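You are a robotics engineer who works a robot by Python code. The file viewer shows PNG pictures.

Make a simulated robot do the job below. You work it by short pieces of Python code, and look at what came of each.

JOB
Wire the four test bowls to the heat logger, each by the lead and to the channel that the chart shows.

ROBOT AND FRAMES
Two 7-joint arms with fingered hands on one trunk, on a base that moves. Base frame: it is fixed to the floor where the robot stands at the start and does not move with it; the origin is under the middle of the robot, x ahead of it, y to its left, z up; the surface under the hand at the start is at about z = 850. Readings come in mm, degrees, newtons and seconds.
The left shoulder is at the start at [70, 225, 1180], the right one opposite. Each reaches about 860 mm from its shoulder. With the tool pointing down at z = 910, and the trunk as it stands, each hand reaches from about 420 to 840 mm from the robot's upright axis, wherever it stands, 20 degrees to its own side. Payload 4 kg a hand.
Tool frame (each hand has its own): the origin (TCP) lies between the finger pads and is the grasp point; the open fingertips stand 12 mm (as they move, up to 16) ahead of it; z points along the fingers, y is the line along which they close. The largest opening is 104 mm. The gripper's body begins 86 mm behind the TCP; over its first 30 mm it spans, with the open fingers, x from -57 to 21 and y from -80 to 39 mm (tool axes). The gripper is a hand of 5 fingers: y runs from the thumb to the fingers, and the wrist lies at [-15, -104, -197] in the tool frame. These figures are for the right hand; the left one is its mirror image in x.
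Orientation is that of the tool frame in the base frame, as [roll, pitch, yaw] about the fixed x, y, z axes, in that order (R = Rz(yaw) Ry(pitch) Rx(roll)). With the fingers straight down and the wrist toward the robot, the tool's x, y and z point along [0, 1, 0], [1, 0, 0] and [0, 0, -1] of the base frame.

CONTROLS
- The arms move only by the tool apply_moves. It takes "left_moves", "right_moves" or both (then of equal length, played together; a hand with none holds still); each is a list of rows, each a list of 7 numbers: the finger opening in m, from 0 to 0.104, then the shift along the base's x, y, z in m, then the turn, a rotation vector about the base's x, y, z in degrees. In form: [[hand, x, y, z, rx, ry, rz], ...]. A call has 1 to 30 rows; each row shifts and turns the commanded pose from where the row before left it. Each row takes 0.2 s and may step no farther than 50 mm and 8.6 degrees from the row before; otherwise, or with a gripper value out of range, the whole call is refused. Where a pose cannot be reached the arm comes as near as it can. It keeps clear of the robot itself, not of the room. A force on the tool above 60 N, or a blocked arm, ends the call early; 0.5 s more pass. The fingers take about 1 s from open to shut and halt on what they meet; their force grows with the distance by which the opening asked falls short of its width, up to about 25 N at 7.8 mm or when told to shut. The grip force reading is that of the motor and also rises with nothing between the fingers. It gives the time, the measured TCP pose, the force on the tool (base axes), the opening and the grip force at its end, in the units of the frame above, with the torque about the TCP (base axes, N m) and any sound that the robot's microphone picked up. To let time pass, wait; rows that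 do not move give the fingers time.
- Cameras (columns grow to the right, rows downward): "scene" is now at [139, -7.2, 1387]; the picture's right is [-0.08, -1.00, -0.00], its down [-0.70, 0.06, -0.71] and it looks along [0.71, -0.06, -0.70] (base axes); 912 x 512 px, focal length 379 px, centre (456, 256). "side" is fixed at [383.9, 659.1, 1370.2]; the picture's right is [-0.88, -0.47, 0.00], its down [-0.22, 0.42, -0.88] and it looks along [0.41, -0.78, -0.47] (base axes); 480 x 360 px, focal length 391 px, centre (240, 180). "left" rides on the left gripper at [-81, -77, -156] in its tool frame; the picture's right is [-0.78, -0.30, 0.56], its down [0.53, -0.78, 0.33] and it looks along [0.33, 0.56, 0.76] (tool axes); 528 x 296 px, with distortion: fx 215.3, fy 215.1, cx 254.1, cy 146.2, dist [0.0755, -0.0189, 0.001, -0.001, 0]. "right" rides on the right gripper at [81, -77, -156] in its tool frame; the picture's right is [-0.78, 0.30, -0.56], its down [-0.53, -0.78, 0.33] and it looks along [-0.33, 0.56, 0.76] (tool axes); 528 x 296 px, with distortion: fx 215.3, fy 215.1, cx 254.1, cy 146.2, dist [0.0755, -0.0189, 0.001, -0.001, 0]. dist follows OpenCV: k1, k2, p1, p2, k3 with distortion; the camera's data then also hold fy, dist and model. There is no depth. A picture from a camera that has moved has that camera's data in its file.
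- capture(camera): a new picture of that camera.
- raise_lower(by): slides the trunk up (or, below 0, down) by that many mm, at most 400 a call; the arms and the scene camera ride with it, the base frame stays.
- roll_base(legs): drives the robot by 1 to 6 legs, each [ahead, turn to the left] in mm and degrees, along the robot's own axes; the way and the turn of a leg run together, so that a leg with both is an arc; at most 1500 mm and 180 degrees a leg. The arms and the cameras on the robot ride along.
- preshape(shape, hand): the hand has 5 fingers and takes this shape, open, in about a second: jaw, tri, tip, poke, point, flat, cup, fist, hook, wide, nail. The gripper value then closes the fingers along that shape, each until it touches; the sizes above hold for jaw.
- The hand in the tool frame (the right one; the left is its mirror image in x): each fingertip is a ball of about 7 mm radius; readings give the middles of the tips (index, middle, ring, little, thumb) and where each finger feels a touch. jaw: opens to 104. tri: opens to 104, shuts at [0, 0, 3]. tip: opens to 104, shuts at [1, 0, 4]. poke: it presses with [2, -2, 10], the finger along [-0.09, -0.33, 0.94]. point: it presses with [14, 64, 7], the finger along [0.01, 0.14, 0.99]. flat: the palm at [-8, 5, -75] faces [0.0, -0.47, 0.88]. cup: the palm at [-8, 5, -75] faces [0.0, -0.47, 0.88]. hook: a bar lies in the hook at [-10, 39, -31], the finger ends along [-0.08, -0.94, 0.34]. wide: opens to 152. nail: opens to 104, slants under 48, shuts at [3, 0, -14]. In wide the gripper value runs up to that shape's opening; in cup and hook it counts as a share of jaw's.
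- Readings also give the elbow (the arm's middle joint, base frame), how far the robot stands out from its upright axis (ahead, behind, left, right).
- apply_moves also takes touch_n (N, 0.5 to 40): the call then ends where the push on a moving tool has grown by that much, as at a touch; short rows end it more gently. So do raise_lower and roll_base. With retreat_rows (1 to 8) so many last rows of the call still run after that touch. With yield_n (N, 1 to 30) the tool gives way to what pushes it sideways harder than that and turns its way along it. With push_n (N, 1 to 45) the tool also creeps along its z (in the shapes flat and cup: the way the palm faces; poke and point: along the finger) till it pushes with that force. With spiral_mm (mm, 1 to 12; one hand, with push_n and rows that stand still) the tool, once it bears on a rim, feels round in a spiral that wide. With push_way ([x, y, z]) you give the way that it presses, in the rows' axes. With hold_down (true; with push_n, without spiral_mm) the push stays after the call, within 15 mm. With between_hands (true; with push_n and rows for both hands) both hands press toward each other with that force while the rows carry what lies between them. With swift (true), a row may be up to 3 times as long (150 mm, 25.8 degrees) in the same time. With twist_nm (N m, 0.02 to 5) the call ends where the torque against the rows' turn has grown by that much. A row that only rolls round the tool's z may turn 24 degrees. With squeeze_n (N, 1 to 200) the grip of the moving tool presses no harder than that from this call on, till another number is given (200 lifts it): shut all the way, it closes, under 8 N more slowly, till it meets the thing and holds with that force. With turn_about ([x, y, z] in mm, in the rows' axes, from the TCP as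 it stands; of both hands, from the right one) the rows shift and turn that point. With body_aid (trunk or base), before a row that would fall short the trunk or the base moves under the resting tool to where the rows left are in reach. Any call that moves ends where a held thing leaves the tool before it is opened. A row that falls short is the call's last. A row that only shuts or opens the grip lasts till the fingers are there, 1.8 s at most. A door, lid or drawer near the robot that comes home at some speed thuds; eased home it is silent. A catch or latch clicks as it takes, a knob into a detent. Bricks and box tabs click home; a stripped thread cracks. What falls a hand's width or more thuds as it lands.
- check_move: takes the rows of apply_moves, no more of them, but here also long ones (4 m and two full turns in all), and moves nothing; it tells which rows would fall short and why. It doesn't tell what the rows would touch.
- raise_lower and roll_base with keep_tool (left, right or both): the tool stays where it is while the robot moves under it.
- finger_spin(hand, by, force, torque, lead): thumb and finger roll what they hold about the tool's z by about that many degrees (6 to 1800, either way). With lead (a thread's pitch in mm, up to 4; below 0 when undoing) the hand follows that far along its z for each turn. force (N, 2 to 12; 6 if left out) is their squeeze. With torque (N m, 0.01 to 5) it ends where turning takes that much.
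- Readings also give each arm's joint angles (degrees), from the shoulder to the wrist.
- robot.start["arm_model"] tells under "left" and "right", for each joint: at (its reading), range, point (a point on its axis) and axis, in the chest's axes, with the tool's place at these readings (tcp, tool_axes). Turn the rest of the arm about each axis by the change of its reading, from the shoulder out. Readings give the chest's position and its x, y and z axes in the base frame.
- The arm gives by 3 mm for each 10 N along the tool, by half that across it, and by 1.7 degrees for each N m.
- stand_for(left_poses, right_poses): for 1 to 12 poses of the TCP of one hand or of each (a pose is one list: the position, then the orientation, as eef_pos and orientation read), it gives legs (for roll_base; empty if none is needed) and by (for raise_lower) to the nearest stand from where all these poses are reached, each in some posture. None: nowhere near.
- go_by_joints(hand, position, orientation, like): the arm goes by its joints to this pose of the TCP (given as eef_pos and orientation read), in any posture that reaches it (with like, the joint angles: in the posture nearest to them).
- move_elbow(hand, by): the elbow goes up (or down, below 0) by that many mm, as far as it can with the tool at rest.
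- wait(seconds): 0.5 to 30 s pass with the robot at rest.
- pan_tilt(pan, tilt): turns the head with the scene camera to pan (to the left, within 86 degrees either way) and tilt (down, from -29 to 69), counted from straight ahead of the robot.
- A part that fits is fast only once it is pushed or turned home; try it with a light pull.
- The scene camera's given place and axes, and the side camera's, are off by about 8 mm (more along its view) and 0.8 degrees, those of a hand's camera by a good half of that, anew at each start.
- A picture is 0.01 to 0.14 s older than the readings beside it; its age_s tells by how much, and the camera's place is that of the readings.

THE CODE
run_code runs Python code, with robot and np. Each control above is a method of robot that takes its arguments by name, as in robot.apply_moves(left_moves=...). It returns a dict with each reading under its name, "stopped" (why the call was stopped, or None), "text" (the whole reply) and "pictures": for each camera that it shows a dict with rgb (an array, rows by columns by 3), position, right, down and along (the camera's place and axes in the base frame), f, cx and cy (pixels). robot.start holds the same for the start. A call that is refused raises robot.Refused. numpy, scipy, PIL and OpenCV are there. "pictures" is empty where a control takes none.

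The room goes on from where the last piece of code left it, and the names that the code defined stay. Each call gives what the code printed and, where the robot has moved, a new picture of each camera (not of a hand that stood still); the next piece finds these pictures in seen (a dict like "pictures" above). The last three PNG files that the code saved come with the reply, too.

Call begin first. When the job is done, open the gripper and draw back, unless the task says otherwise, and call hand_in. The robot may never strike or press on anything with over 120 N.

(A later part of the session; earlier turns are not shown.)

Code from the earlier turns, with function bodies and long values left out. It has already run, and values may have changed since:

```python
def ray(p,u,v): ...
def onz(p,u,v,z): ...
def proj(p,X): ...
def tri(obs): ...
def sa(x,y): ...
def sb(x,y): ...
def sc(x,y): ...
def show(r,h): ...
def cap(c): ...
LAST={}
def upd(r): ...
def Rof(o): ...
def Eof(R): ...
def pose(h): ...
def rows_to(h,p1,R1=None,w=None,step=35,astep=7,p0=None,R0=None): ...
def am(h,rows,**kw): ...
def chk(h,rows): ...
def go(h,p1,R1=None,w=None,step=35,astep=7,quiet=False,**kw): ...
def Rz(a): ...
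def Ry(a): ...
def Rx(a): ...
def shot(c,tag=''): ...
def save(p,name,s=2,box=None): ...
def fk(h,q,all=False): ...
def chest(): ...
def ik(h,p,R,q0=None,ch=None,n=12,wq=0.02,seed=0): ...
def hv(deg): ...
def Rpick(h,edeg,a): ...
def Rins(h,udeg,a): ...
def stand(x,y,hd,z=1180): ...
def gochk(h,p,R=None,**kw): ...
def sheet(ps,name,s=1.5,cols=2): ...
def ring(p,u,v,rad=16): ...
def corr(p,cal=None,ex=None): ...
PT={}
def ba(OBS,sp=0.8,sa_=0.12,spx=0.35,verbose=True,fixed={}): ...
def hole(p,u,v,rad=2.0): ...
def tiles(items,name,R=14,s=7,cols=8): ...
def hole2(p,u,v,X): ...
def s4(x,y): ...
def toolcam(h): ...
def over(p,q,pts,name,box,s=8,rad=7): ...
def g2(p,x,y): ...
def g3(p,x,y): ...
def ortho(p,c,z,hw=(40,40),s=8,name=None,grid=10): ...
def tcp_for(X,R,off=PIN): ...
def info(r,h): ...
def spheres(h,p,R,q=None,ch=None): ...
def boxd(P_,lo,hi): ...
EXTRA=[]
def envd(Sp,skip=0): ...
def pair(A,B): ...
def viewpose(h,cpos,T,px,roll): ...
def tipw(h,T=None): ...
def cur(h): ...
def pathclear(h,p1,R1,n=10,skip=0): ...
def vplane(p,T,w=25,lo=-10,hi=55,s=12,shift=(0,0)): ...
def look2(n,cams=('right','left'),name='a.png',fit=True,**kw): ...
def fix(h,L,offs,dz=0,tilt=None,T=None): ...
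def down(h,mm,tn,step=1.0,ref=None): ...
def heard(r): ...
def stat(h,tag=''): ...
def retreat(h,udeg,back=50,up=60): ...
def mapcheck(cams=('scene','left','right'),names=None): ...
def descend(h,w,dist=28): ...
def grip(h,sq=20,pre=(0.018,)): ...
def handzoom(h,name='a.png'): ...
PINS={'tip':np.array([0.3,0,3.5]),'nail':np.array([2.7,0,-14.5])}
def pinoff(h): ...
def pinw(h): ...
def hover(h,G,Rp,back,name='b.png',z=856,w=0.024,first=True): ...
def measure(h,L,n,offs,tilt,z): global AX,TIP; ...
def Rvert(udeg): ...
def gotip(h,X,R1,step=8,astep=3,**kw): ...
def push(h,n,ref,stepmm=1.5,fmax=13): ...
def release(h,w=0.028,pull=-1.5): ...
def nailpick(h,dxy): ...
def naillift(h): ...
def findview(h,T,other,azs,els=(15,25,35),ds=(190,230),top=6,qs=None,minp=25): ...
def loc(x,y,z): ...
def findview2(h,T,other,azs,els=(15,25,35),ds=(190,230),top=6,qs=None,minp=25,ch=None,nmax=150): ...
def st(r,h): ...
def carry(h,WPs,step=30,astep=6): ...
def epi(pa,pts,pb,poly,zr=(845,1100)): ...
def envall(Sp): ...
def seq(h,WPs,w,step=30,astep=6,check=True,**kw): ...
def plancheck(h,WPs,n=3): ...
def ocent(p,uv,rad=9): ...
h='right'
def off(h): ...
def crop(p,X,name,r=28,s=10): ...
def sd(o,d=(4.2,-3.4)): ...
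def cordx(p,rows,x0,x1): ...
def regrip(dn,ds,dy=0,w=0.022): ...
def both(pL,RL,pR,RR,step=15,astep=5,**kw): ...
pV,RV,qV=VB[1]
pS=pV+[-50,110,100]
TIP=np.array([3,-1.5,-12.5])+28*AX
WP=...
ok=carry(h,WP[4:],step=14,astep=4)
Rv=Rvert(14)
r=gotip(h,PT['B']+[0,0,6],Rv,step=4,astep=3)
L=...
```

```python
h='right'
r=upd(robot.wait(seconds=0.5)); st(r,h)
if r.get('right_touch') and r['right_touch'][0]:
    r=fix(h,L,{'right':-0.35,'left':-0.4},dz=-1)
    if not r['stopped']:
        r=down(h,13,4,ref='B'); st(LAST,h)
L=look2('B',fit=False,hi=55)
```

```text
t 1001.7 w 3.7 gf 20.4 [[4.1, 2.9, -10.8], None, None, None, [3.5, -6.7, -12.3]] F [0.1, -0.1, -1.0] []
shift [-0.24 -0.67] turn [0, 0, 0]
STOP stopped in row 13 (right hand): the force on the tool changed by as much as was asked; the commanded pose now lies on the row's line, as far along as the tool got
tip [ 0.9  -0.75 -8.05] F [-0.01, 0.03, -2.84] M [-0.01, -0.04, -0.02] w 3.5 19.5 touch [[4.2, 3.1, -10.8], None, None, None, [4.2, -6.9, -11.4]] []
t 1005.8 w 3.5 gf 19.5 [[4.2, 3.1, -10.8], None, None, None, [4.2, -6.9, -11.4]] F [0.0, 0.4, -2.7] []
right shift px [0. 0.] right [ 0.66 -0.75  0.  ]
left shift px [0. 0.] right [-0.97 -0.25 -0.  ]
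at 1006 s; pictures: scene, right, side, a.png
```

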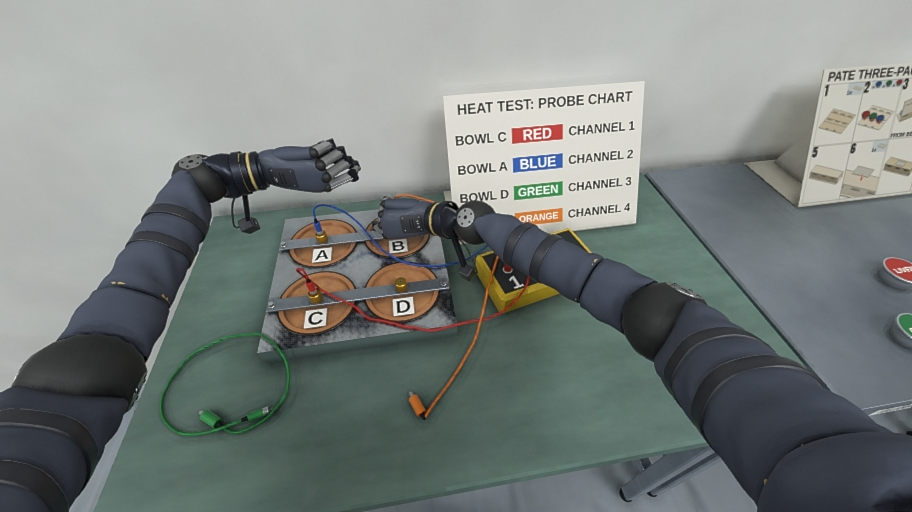

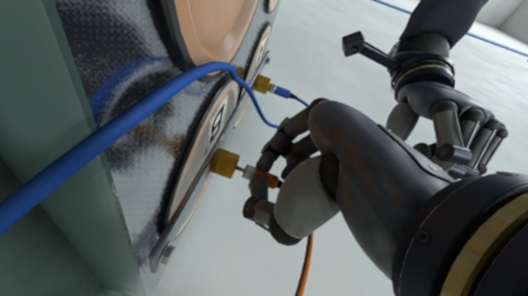

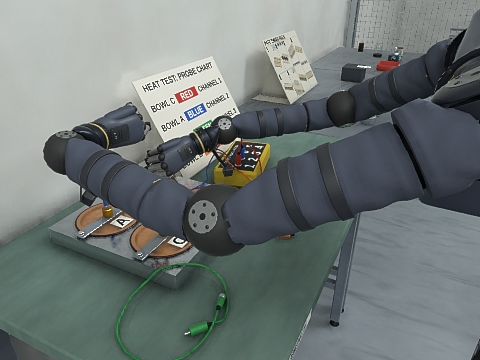

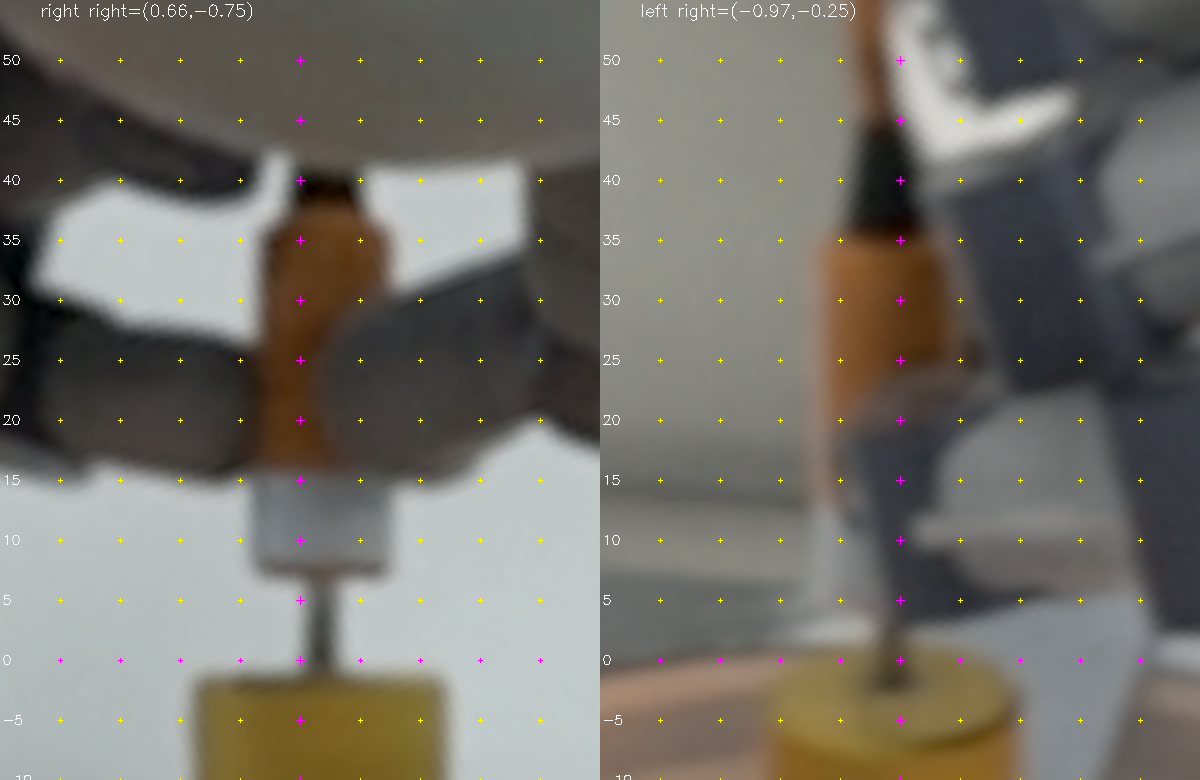

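```python
push(h,12,'B'); L=look2('B',fit=False,hi=55)
```

```text
tip [ 0.4 -0.6 -8.1] F [1.03, -0.27, 1.94] w 3.5 20.3 [[3.9, 3.5, -11.0], [3.6, -6.7, -10.6]] []
tip [ 0.1 -0.8 -8.2] F [0.53, -0.43, 2.89] w 3.8 20.4 [[3.4, 3.2, -11.7], [2.8, -6.9, -11.0]] []
tip [-0.  -0.8 -8.6] F [0.26, -0.61, 4.61] w 3.8 20.0 [[2.8, 3.3, -10.9], [3.0, -6.6, -11.1]] []
tip [  0.3  -0.4 -11.1] F [0.23, -0.44, 6.78] w 3.9 20.0 [[3.0, 3.6, -11.0], [2.8, -7.4, -11.3]] []
tip [  0.1   0.5 -11.1] F [-0.04, -0.97, 7.15] w 3.9 19.9 [[3.6, 2.7, -11.1], [2.9, -6.7, -11.5]] []
tip [  0.1   0.6 -11.5] F [0.2, -1.54, 7.71] w 3.9 20.5 [[2.4, 2.9, -10.9], [3.2, -6.4, -11.7]] []
tip [ -0.4  -0.  -12.8] F [0.52, -1.19, 9.0] w 3.9 20.1 [[1.9, 3.0, -11.3], [3.2, -6.6, -11.7]] []
tip [ -0.3  -0.6 -11.8] F [-0.15, -1.4, 10.54] w 3.5 19.6 [[4.0, 3.8, -12.1], [3.3, -7.3, -10.7]] []
tip [ -0.9  -1.  -15.3] F [-0.66, -2.22, 7.75] w 3.4 20.4 [[2.7, 3.3, -12.0], [2.8, -7.3, -10.4]] ['heard: snap']
right shift px [0. 0.] right [ 0.66 -0.75  0.  ]
left shift px [0. 0.] right [-0.97 -0.25 -0.  ]
at 1017 s; pictures: scene, right, side, a.png
```

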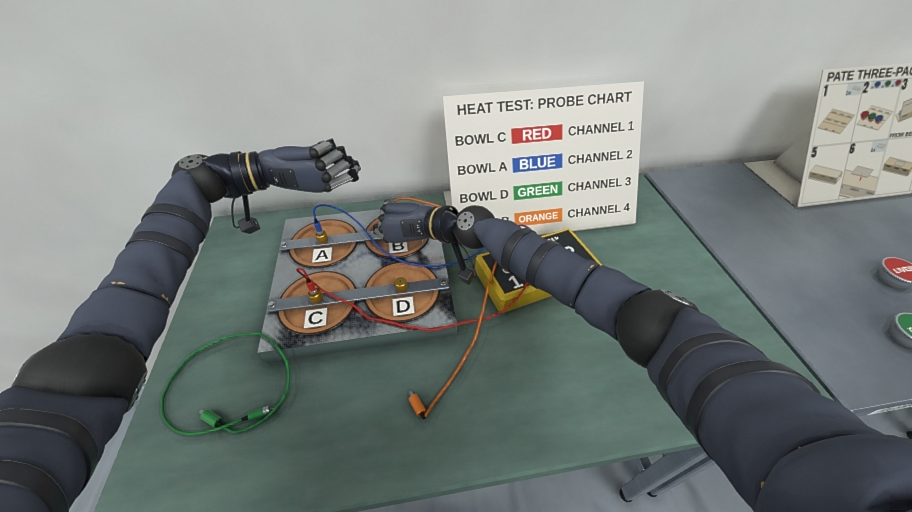

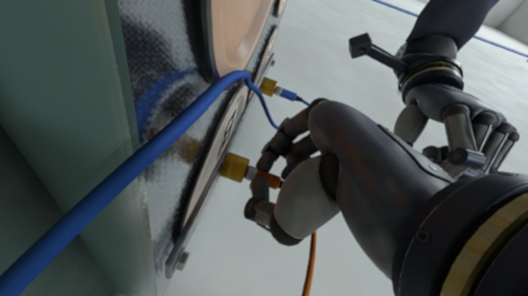

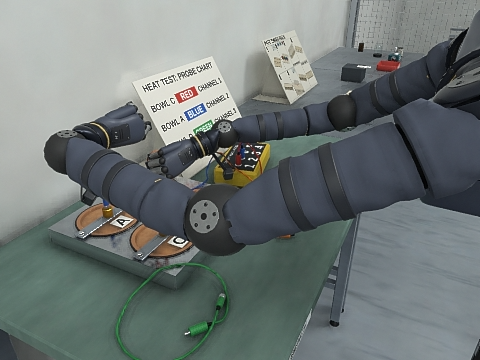

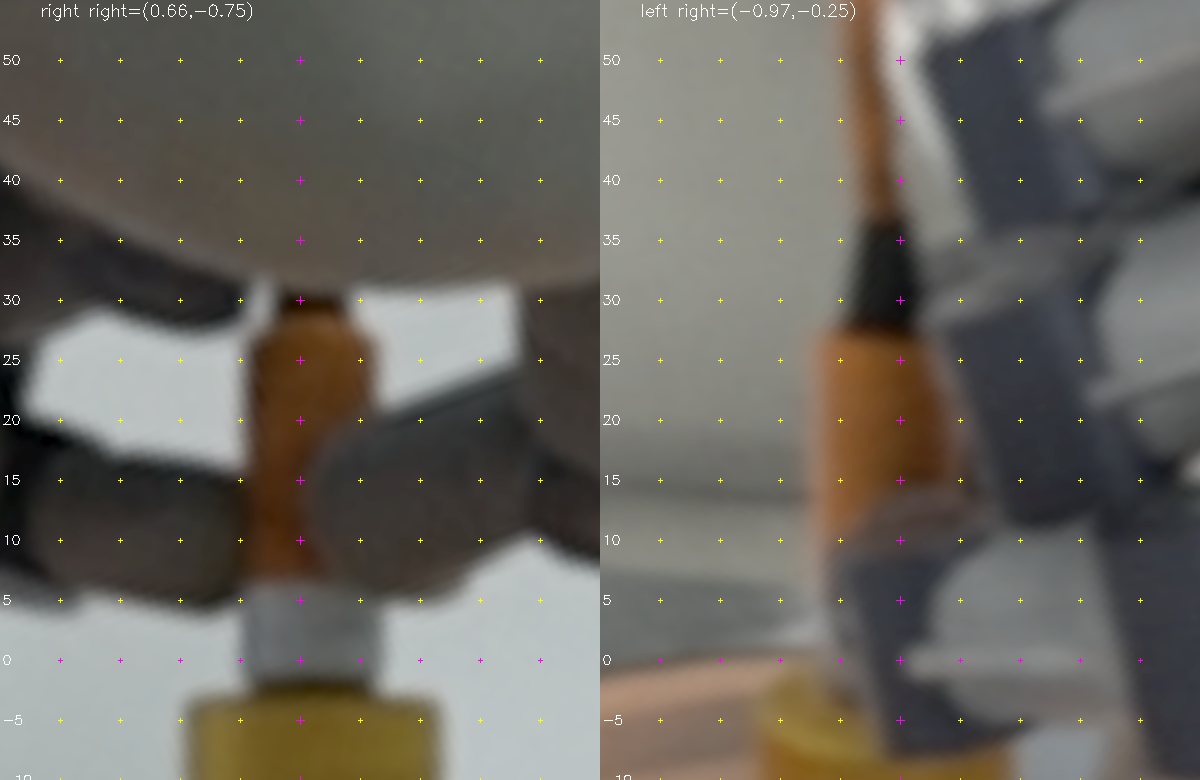

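```python
release(h)
r=go('left',pS,RV,step=25,quiet=True)
retreat(h,14,up=80); upd(robot.wait(seconds=0.5)); st(LAST,h); pr=shot('right'); save(pr,'a.png',2.5)
```

```text
z 925.3 F [0.63, -2.44, 4.68] []
z 926.9 F [0.57, -1.94, 1.39] []
z 925.3 F [-0.07, -1.02, -2.71] []
[] pos [993.6, -0.9, 925.7] F [-0.04, -0.06, -0.02] w 27.2 0.1 touch None []
right at [ 936.2  -15.7 1031.6] err 1.4 mm 0.4 deg F [0.3, -0.7, -0.3] w 27.2 J [60.4, 29.5, -68.0, 89.0, 64.5, -22.9, -76.0]
t 1028.7 w 27.2 gf 0.1 [] F [-0.8, -0.2, 0.7] []
at 1029 s; pictures: scene, right, left, side, a.png
```

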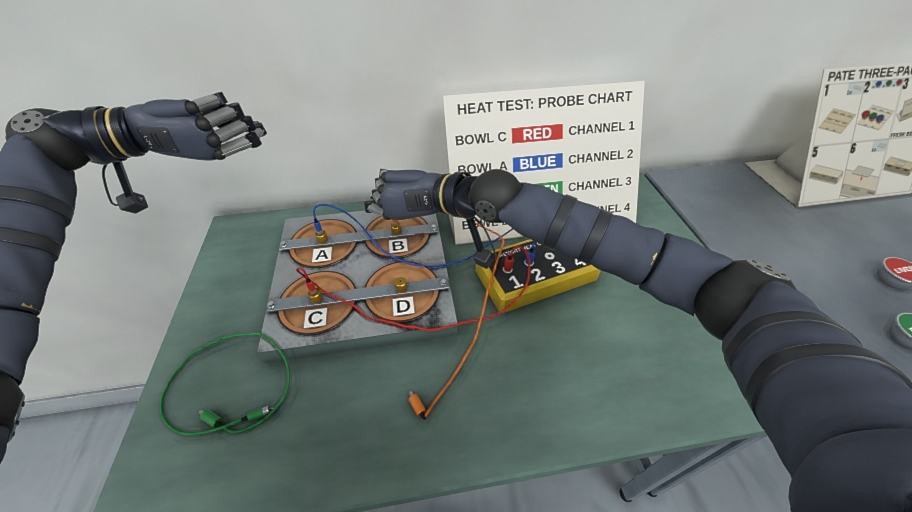

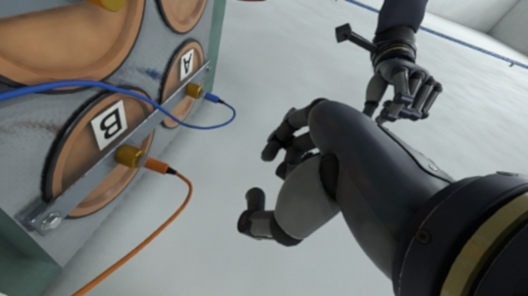

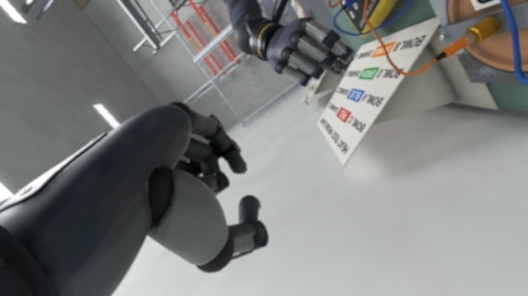

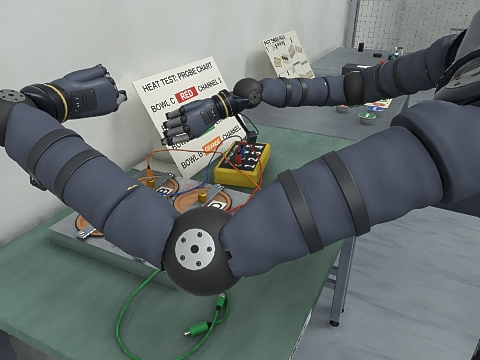

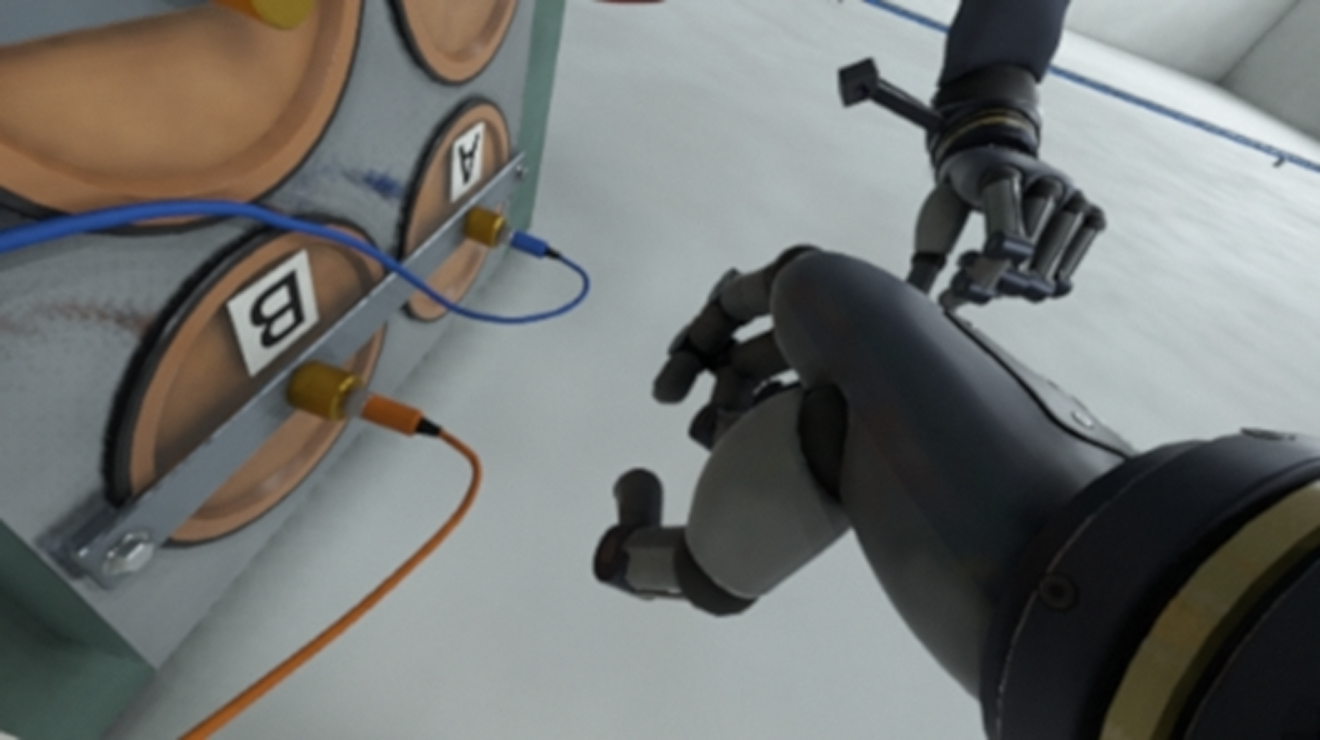

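```python
OCC='ABC'; EXTRA.append(('orangeB',[920,-120,0],[1020,15,985]))
r=seq('right',[([820,-120,1130],Rins('right',5,45)),([760,-350,1130],Rins('right',-20,60))],0.02,step=35)
RLp=Rpick('left',-85,29); WPs=[([860,260,1200],Rins('left',-20,45)),([790,260,1080],RLp)]; plancheck('left',WPs); r=seq('left',WPs,0.024,step=35)
r=upd(robot.roll_base(legs=[[-95,0]])); bx,by,bh=r['robot x, y, heading']; print(r['stopped'],bx,by,bh,pose('left')[0],pose('right')[0])
Gg=np.array([649,222,856.]); RLp=Rpick('left',-80,29); pk=tcp_for(Gg,RLp,pinoff('left')); sp=ik('left',pk,RLp,np.array(LAST['left_joint angles']))[0]; print(sp,envall(spheres('left',pk,RLp,sp[2])))
for u_ in(-20,-5,10):
    Ri=Rins('left',u_,26); pp=tcp_for(PT['D']+[0,0,14],Ri,pinoff('left')); s=ik('left',pp,Ri,sp[2])[0]; print(u_,s,envall(spheres('left',pp,Ri,s[2])))
```

```text
right at [ 755.1 -349.4 1128.6] err 5.1 0.4 J [61.4, 83.0, -46.5, 119.7, 94.9, -58.3, -43.9]
[ 860.  260. 1200.] margin 34 [  71.   56.  -40.   83.  113.  -81. -100.] pair 446 {}
[ 790.  260. 1080.] margin 31 [ 53.  76. -47. 113.  80. -55.  49.] pair 468 {}
left at [ 790.1  259.9 1077.2] err 2.8 0.3 J [57.2, 76.7, -52.5, 113.2, 80.6, -52.2, 49.7]
None 163.1 -31.5 0.4 [ 689.3  261.3 1078.3] [ 658.5 -348.3 1129. ]
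(np.float64(0.0), 33, array([ 23.,  65., -55., 111.,  32., -32.,  78.]), array([ 296.,  488., 1107.])) {'table': -14}
-20 (np.float64(0.0), 51, array([ 61.,  28., -82.,  72., -50.,  17.,  40.]), array([ 491.,  336., 1102.])) {'tray': 15, 'D': -3}
-5 (np.float64(0.0), 51, array([ 56.,  28., -77.,  81.,  36., -13., -46.]), array([ 479.,  334., 1080.])) {'tray': 15, 'D': -3}
10 (np.float64(0.0), 45, array([ 48.,  22., -67.,  85.,   4., -31., -22.]), array([ 463.,  305., 1038.])) {'tray': 15, 'D': -3}
at 1040 s; pictures: scene, right, left, side
```

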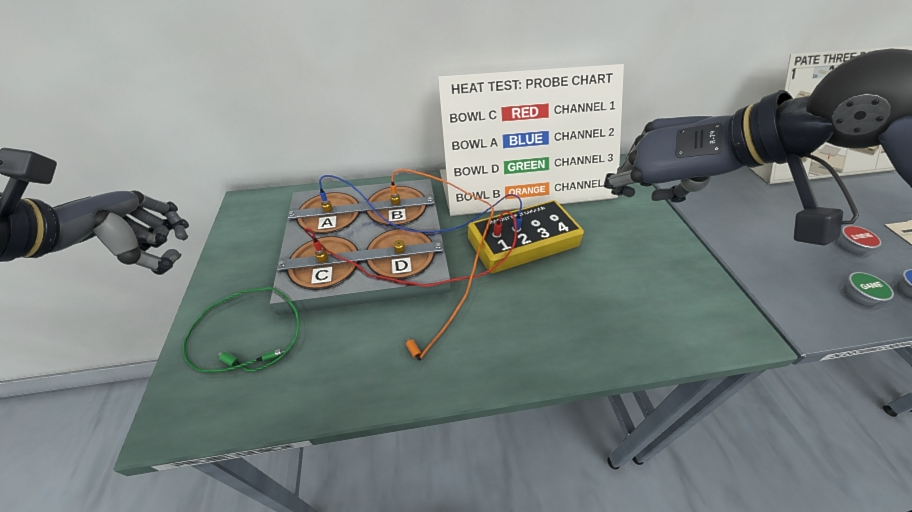

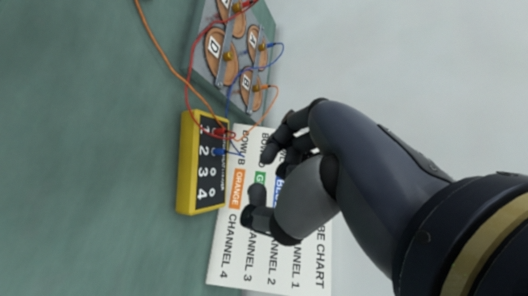

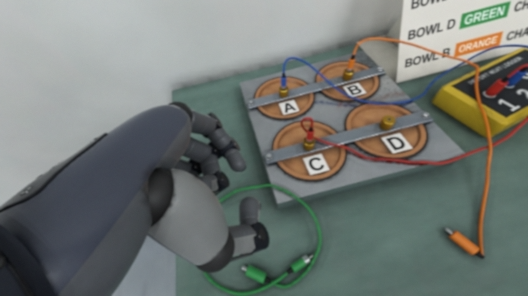

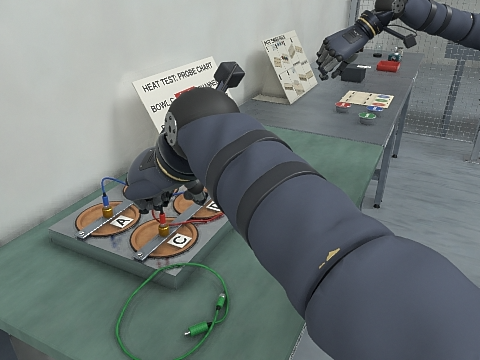

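```python
Ri=Rins('left',-5,26); pp=tcp_for(PT['D']+[0,0,20],Ri,pinoff('left')); s=ik('left',pp,Ri,sp[2])[0]; oth=spheres('left',pp,Ri,s[2])
VD=findview2('right',PT['D']+[0,0,10],oth,azs=(-105,-115,-122),els=(15,20,25),ds=(220,260),top=8,qs=np.array(LAST['right_joint angles']),minp=25)
h='left'; r=seq(h,[(pk+[20,30,75],RLp)],0.02,step=30); upd(robot.wait(seconds=0.5)); pa=shot('left'); ortho(pa,(650,235),856,(45,80),6,'a.png')
ps=shot('scene'); ortho(pa,(650,235),856,(45,80),6,'a.png'); save(pa,'b.png',5,(170,120,400,290))
```

```text
0 (-122, 15, 260, (108, 150), 0) [ 820.  -79. 1054.] [122.  58. 157.] 32 [  44.   30.  -41.   78.  132.  -43. -138.] (50, 'plugs12') 49
1 (-122, 15, 260, (58, 150), -20) [ 775.  -62. 1080.] [106.  77. 148.] 19 [  38.   30.  -35.   86.  128.  -50. -153.] (50, 'plugs12') 51
2 (-122, 15, 260, (58, 150), 0) [ 814.  -87. 1079.] [108.  58. 144.] 31 [  38.   26.  -29.   79.  130.  -48. -141.] (49, 'plugs12') 69
3 (-122, 15, 260, (108, 60), -40) [ 807.  -83. 1081.] [40. 87. 64.] 50 [ 67.  46. -85.  94.  31.  18. -49.] (50, 'plugs12') 53
4 (-122, 15, 260, (108, 60), -20) [ 842. -109. 1068.] [119.  70. 137.] 56 [ 64.  45. -80.  88.  26.  16. -26.] (51, 'plugs12') 69
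5 (-122, 15, 260, (38, 70), -80) [ 695.  -38. 1063.] [-58.  53. -11.] 42 [ 66.  49. -90. 102.   1.  29. -61.] (45, 'plugs12') 59
6 (-122, 15, 260, (38, 70), -60) [ 736.  -55. 1091.] [-40.  71.  -1.] 46 [ 53.  46. -68.  98. -12.  30. -32.] (47, 'plugs12') 65
7 (-122, 15, 260, (38, 70), -40) [ 780.  -79. 1102.] [37. 81. 69.] 51 [ 58.  46. -73.  93.  10.  29. -31.] (49, 'plugs12') 76
230 candidates
left at [670.6 245.9 914.7] err 2.9 0.5 J [37.4, 73.4, -59.7, 113.1, 49.9, -33.2, 69.6]
at 1042 s; pictures: scene, left, side, a.png, b.png
```

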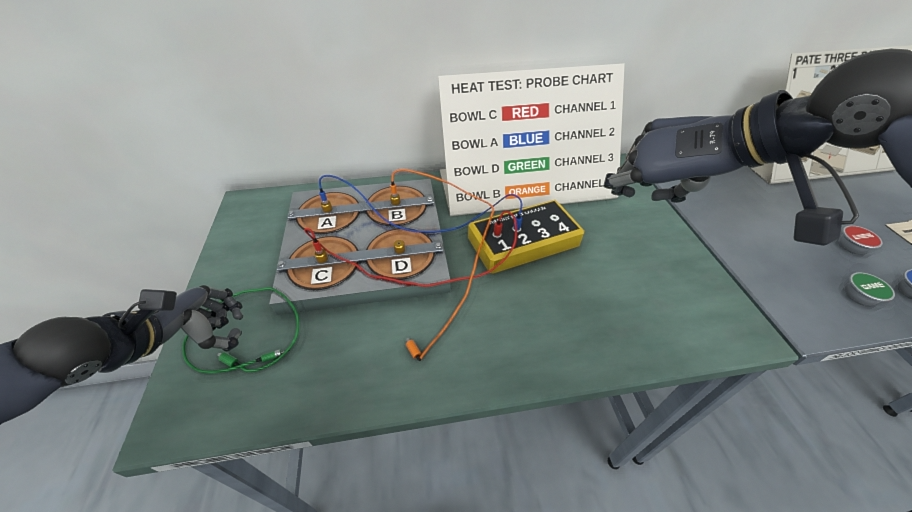

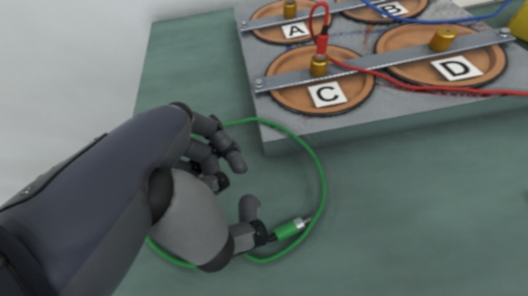

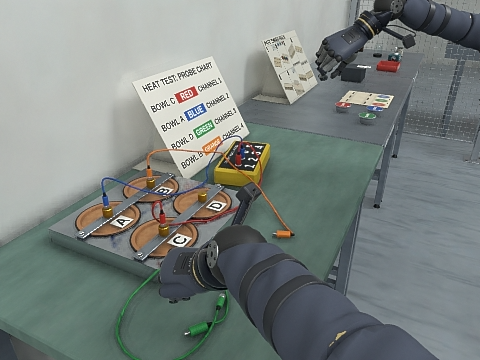

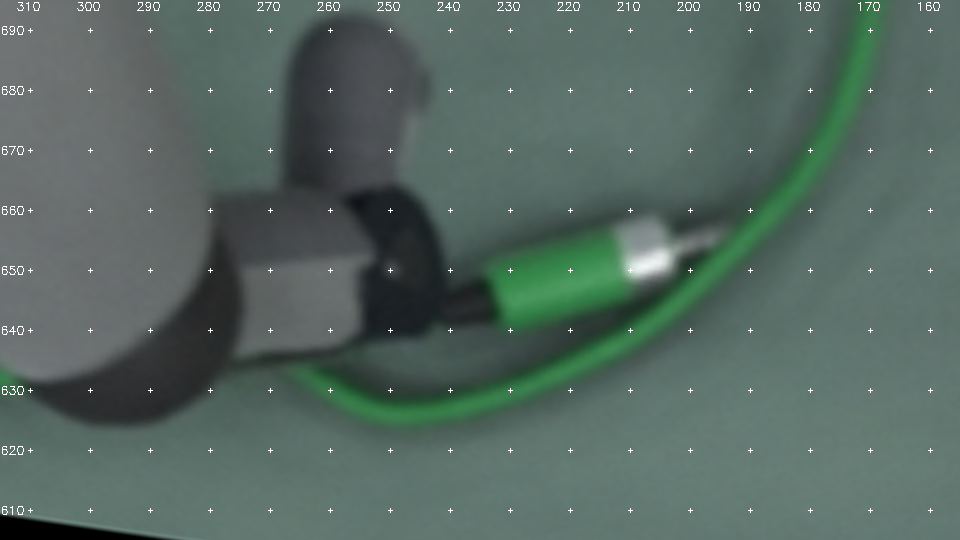

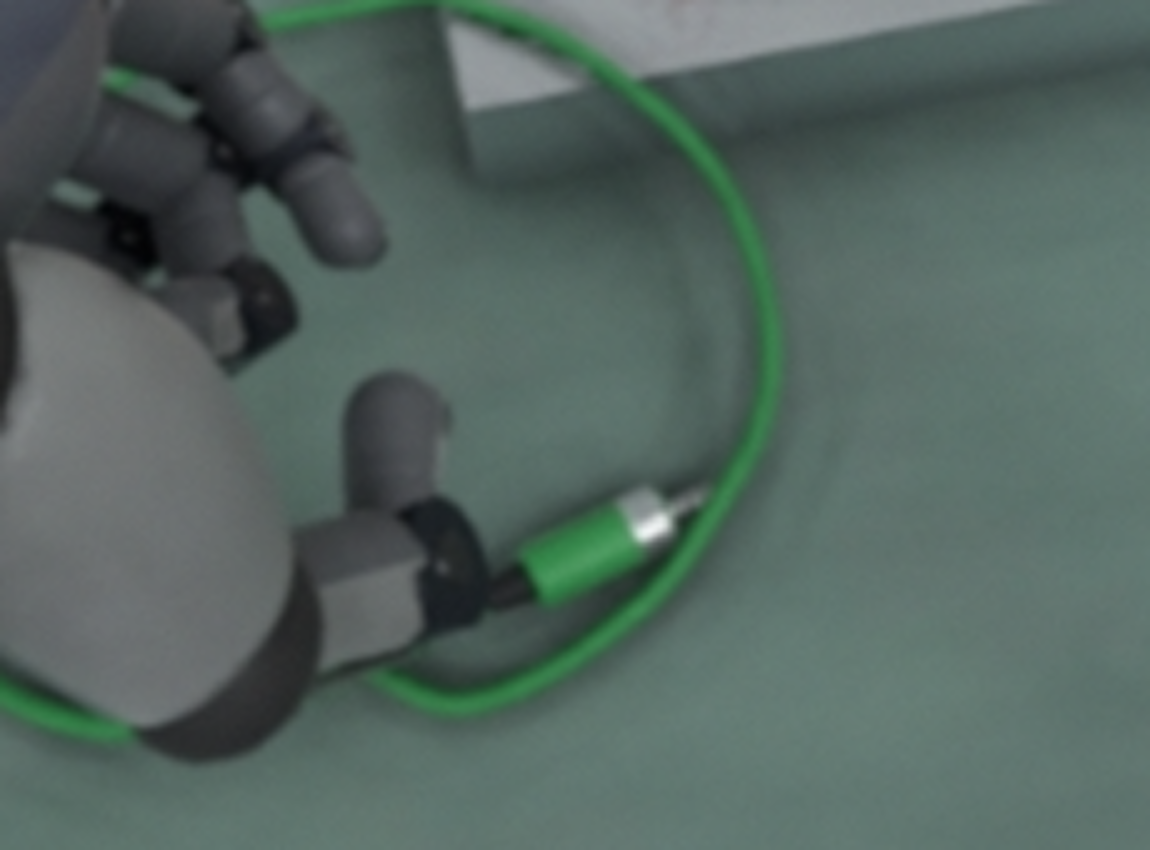

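```python
r=seq('left',[([700,330,1100],RLp)],0.02,step=35)
upd(robot.wait(seconds=0.5)); ps=shot('scene'); ortho(ps,(655,270),857,(50,80),6,'a.png')
Gb=np.array([651.5,290,857.]); Rp=Rpick('right',57,27); pk=tcp_for(Gb,Rp,PINS['tip'])
for b in [(163,-31,0),(200,0,10),(200,60,10),(220,60,0),(220,100,0),(200,100,-10),(240,20,20),(230,120,10)]:
    ch_=stand(*b,1240); s=ik('right',pk,Rp,ch=ch_)[0]; out=[b,s[:3]]
    for u_ in (15,35):
        Ri=Rins('right',u_,27); s2=ik('right',PT['ch3']+[0,0,17],Ri,ch=ch_)[0]; out+=[u_,s2[:3]]
    print(*out)
for u_ in (-30,0,15,30,45,60):
    Ri=Rins('right',u_,25); print(u_,envall(spheres('right',PT['ch3']+[0,0,17],Ri)))
```

```text
left at [ 701.1  331.1 1102.5] err 2.9 0.4 J [55.9, 80.5, -47.2, 105.8, 87.6, -54.6, 41.9]
(163, -31, 0) (np.float64(44.3), 0, array([ 52., -23., -90.,  61.,   7., -78., 132.])) 15 (np.float64(0.0), 57, array([ 41.,  38., -34.,  59., -65.,  53.,  29.])) 35 (np.float64(0.0), 15, array([ 64.,  28., -59.,  17., -44.,  83.,   1.]))
(200, 0, 10) (np.float64(0.0), 4, array([ 40., -19., -75.,  69., -11., -94., 125.])) 15 (np.float64(0.0), 69, array([ 40.,  70., -62.,  75., -16.,  39.,   6.])) 35 (np.float64(0.0), 44, array([  69.,   61., -103.,   51.,   -0.,   69.,   -9.]))
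(200, 60, 10) (np.float64(0.0), 12, array([  68.,   -9., -107.,   84., -152.,   94.,  -24.])) 15 (np.float64(0.0), 63, array([ 47.,  71., -73.,  65.,  -7.,  49.,  -1.])) 35 (np.float64(0.0), 31, array([ 64.,  57., -97.,  33.,  -3.,  83.,  -9.]))
(220, 60, 0) (np.float64(0.0), 5, array([ 34., -18., -79.,  79., -14., -95., 120.])) 15 (np.float64(0.0), 61, array([ 49.,  59., -66.,  63., -25.,  50.,  10.])) 35 (np.float64(0.0), 26, array([ 56.,  41., -49.,  28., -48.,  89.,   2.]))
(220, 100, 0) (np.float64(0.0), 12, array([ 33., -11., -78.,  88., -14., -97., 118.])) 15 (np.float64(0.0), 52, array([ 53.,  58., -69.,  54., -21.,  57.,   6.])) 35 (np.float64(7.7), 0, array([ 65.,  37., -83.,   7., 160., -96., 172.]))
(200, 100, -10) (np.float64(0.0), 4, array([ 39., -19., -85.,  77.,  -7., -90., 119.])) 15 (np.float64(0.0), 27, array([ 58.,  32., -50.,  29., -50.,  70.,  10.])) 35 (np.float64(38.2), 0, array([ 70.,  17.,  85.,   7., -13., -95., 172.]))
(240, 20, 20) (np.float64(0.0), 10, array([  21.,  -13.,  -59.,   87.,  -33., -100.,  113.])) 15 (np.float64(0.0), 56, array([ 10.,  91., -55.,  86.,  25.,  42., -26.])) 35 (np.float64(0.0), 48, array([ 34.,  82., -70.,  66.,  -1.,  67., -13.]))
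(230, 120, 10) (np.float64(0.0), 15, array([ 12.,  -8., -57., 100., -36., -95., 101.])) 15 (np.float64(0.0), 57, array([ 28.,  73., -50.,  60., -14.,  58.,   0.])) 35 (np.float64(0.0), 17, array([ 50.,  54., -49.,  19., -39.,  98.,  -6.]))
-30 {'table': 28, 'logger': 3, 'ch1': -4, 'ch2': -23}
0 {'table': 28, 'logger': 3, 'ch1': 35, 'ch2': -6}
15 {'table': 28, 'logger': 3, 'ch2': 5}
30 {'table': 28, 'logger': 3, 'ch2': 15}
45 {'table': 28, 'logger': 3, 'ch2': 23}
60 {'table': 28, 'logger': 3, 'ch2': 23}
at 1044 s; pictures: scene, left, side, a.png
```

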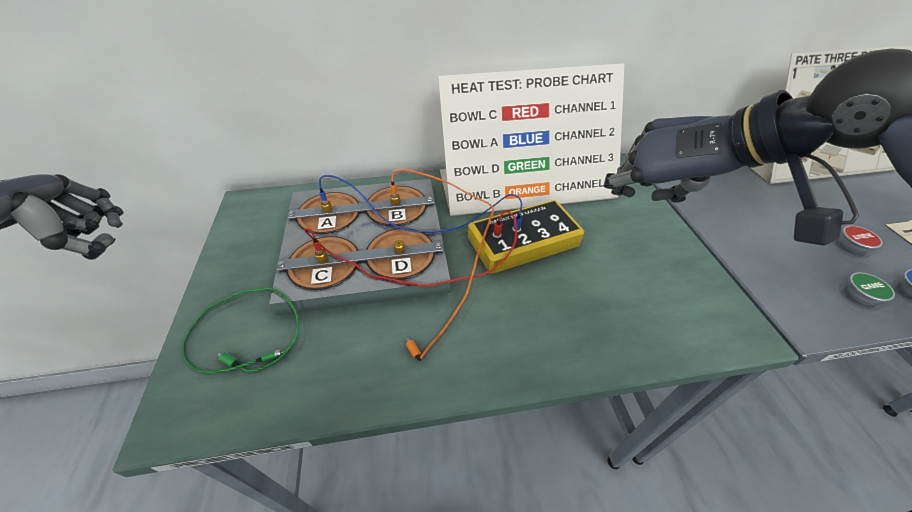

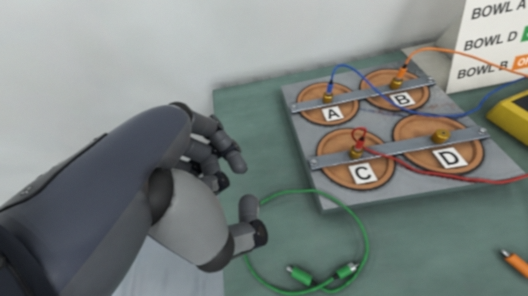

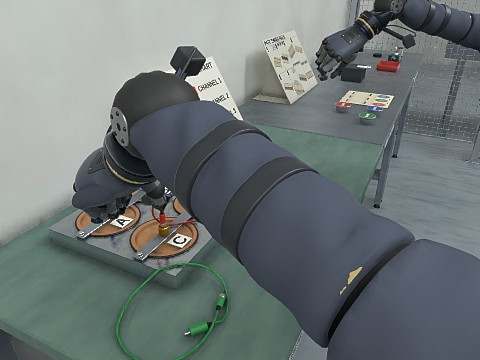

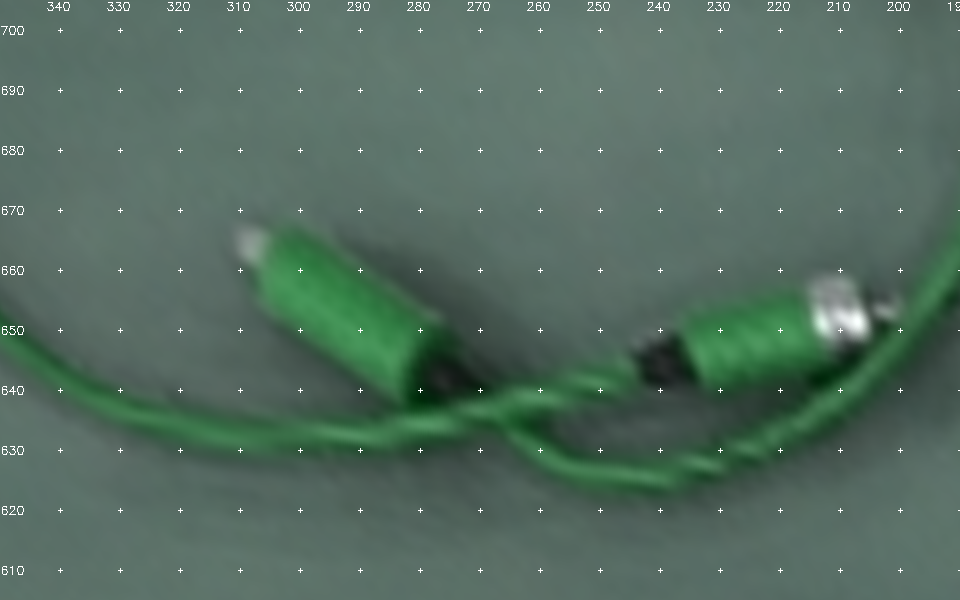

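```python
h='left'; upd(robot.preshape(shape='tip',hand='left')); am(h,[[0.021,0,0,0,0,0,0]]*5)
Gb=np.array([651.5,290,857.]); R0g=Rpick('left',-123,0); T=lambda X,R_: tcp_for(X,R_,pinoff('left'))
WPs=[(T(Gb+[0,0,60],R0g),R0g),(T(Gb,R0g),R0g),(T([645,260,1000],R0g),Rpick('left',-110,0)),(T([650,150,1000],R0g),Rpick('left',-65,0)),(T([630,70,860],R0g),Rpick('left',-30,0))]
plancheck(h,WPs,n=2)
r=seq(h,WPs[:1],0.021,step=30)
hover(h,Gb,R0g,hv(-123),z=857,w=0.021,first=False)
```

```text
[652. 290. 920.] margin 34 [ 33.  72. -46. 110.  73. -47.  -2.] pair 473 {}
[652. 290. 860.] margin 37 [ 26.  67. -44. 105.  69. -43.  -5.] pair 471 {'table': -4}
[ 645.  260. 1004.] margin 22 [ 48.  74. -50. 122.  64. -61.  27.] pair 470 {}
[ 650.  150. 1004.] margin 9 [  65.   44.  -70.  125.   38. -106.   91.] pair 290 {}
[630.  70. 864.] margin 14 [  80.   17. -112.  102.   57. -101.  151.] pair 250 {'table': 0}
left at [651.9 287.8 920.4] err 2.5 0.4 J [45.6, 75.1, -61.6, 110.2, 74.6, -42.5, 0.7]
left at [650.7 291.5 882.2] err 2.8 mm 0.2 deg F [0.1, -0.1, -0.2] w 17.6 J [42.4, 73.2, -63.2, 107.0, 72.4, -38.5, -1.1]
pinch [650.44 291.15 878.8 ] elbow [309.9, 502.9, 1163.7]
at 1051 s; pictures: scene, left, side, b.png
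```

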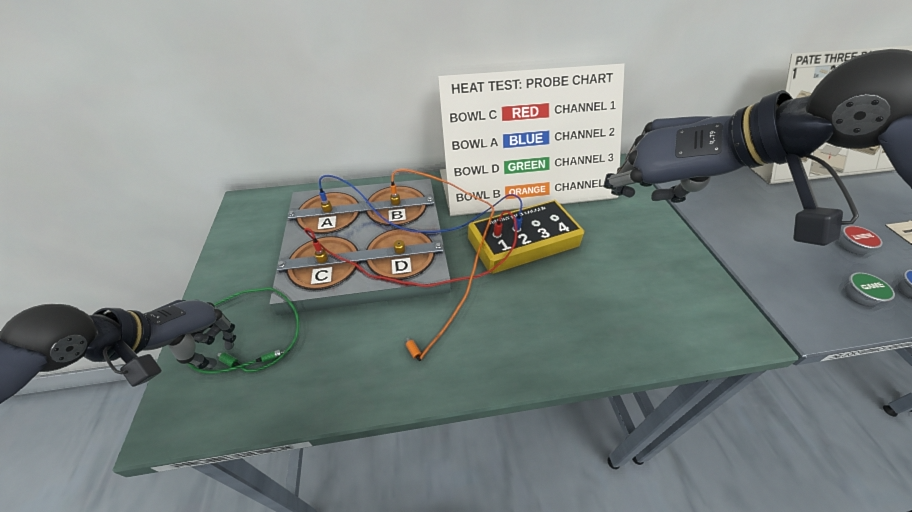

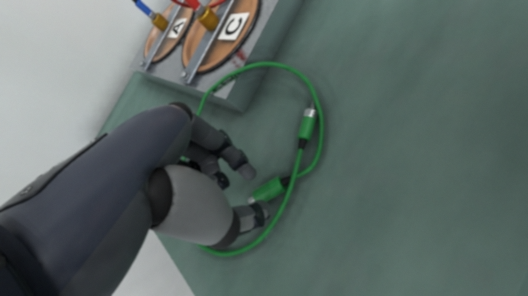

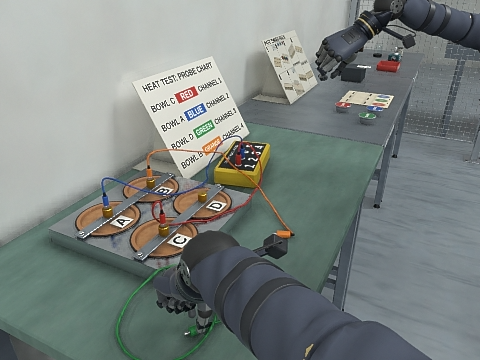

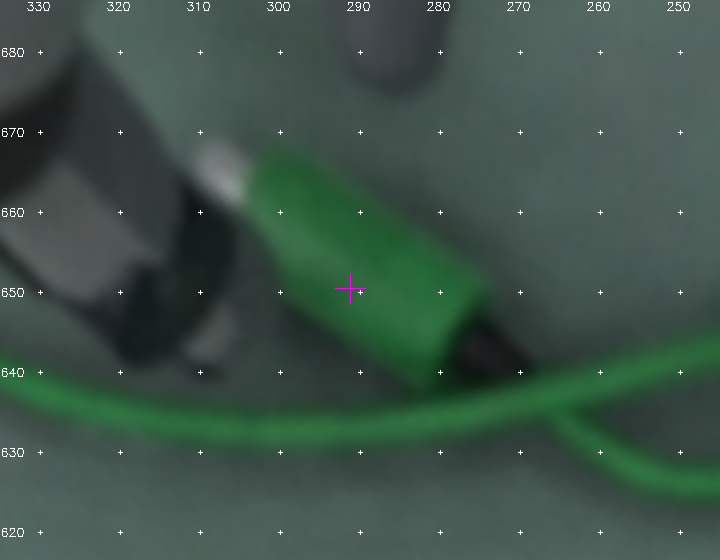

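```python
print(LAST['left_fingertips'])
d=np.array([652.6,290.6])-pinw(h)[:2]; r=am(h,[[0.024,d[0]/1000,d[1]/1000,0,0,0,0]]*1+[[0.024,0,0,0,0,0,0]]*2); print(r['left_gripper_width'],r['left_fingertips'])
r=descend(h,0.024,26); handzoom(h,'b.png')
r=grip(h,20); print(off(h)); handzoom(h);
```

```text
[[-0.3, 16.4, 4.9], [7.4, -4.3, -46.9], [24.7, -6.9, -55.4], [35.4, -8.4, -61.9], [0.2, -18.0, 3.1]]
21.2 [[0.3, 19.6, 4.6], [7.4, -4.3, -46.9], [24.7, -6.9, -55.4], [35.4, -8.4, -61.9], [-0.1, -20.5, 3.5]]
STOP stopped in row 9 (left hand): the force on the tool changed by as much as was asked; the commanded pose now lies on the row's line, as far along as the tool got
pinch at [654.85 289.66 857.9 ] touch [[-2.8, 21.3, 12.5], None, None, None, None] F [-0.2, -0.2, 0.5]
w 15.2 12.4 touch [[0.5, 8.1, 5.3], None, None, None, [-1.2, -7.5, 3.6]] F [0.7, -0.2, 1.0] []
w 11.2 20.0 touch [[-0.5, 8.3, 5.1], None, None, None, [-0.2, -6.3, 3.5]] F [-0.2, -0.4, 3.3] []
(array([0.2, 0.8, 1.9]), np.float64(22.7))
at 1057 s; pictures: scene, left, side, b.png, a.png
```

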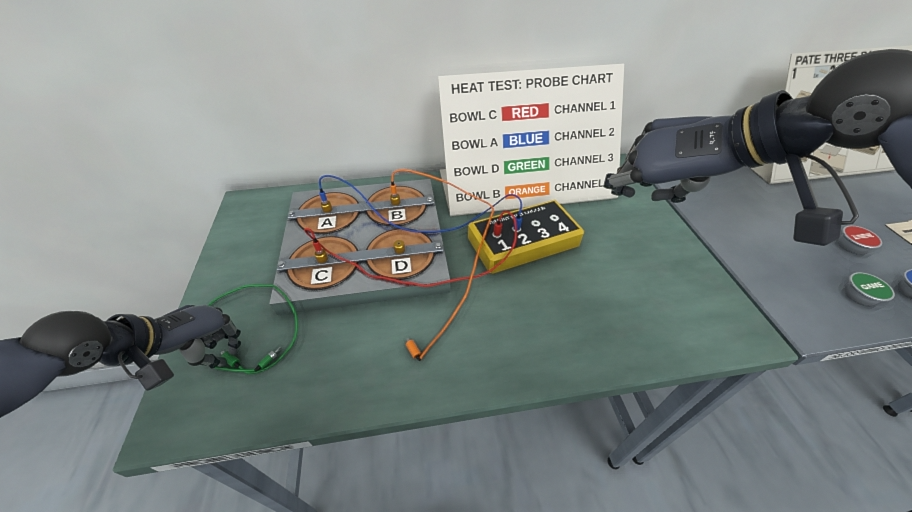

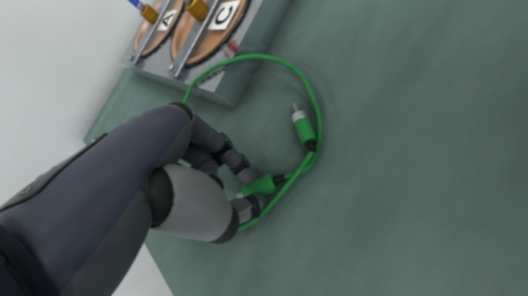

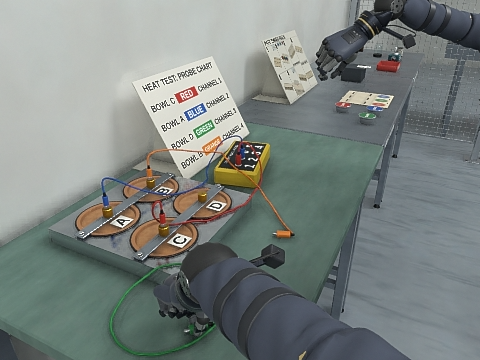

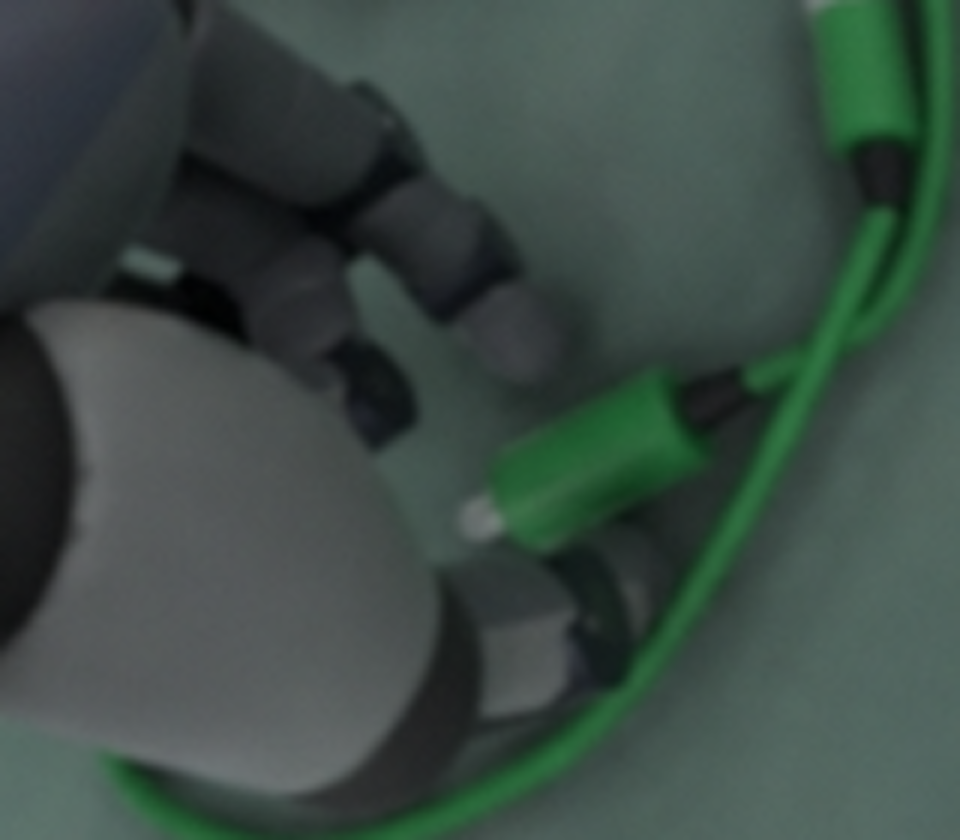

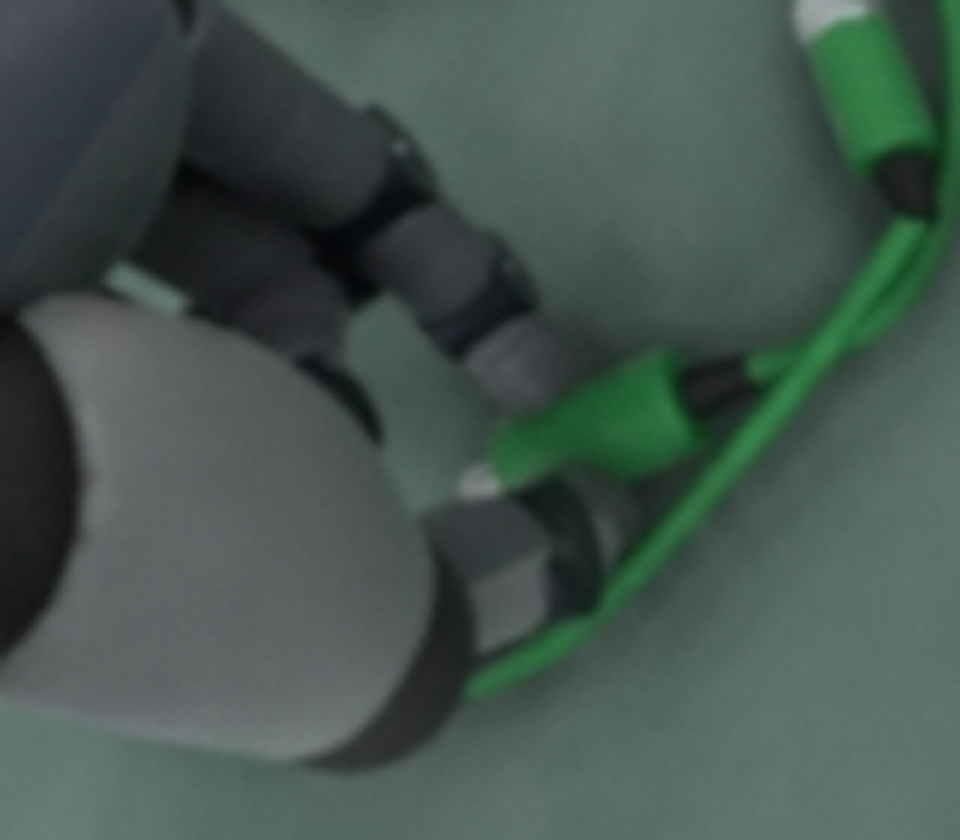

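```python
r=am(h,[[0.0,0,0,0.005,0,0,0]]*4+[[0.0,0.001,-0.001,0.01,0,0,0]]*9); st(r,h); ps=shot('scene'); save(ps,'a.png',4,(130,230,400,420))
```

```text
t 1060.3 w 11.0 gf 20.3 [[-0.5, 7.9, 5.0], None, None, None, [0.0, -6.2, 3.3]] F [0.1, 0.0, -0.7] []
at 1061 s; pictures: scene, left, side, a.png
```

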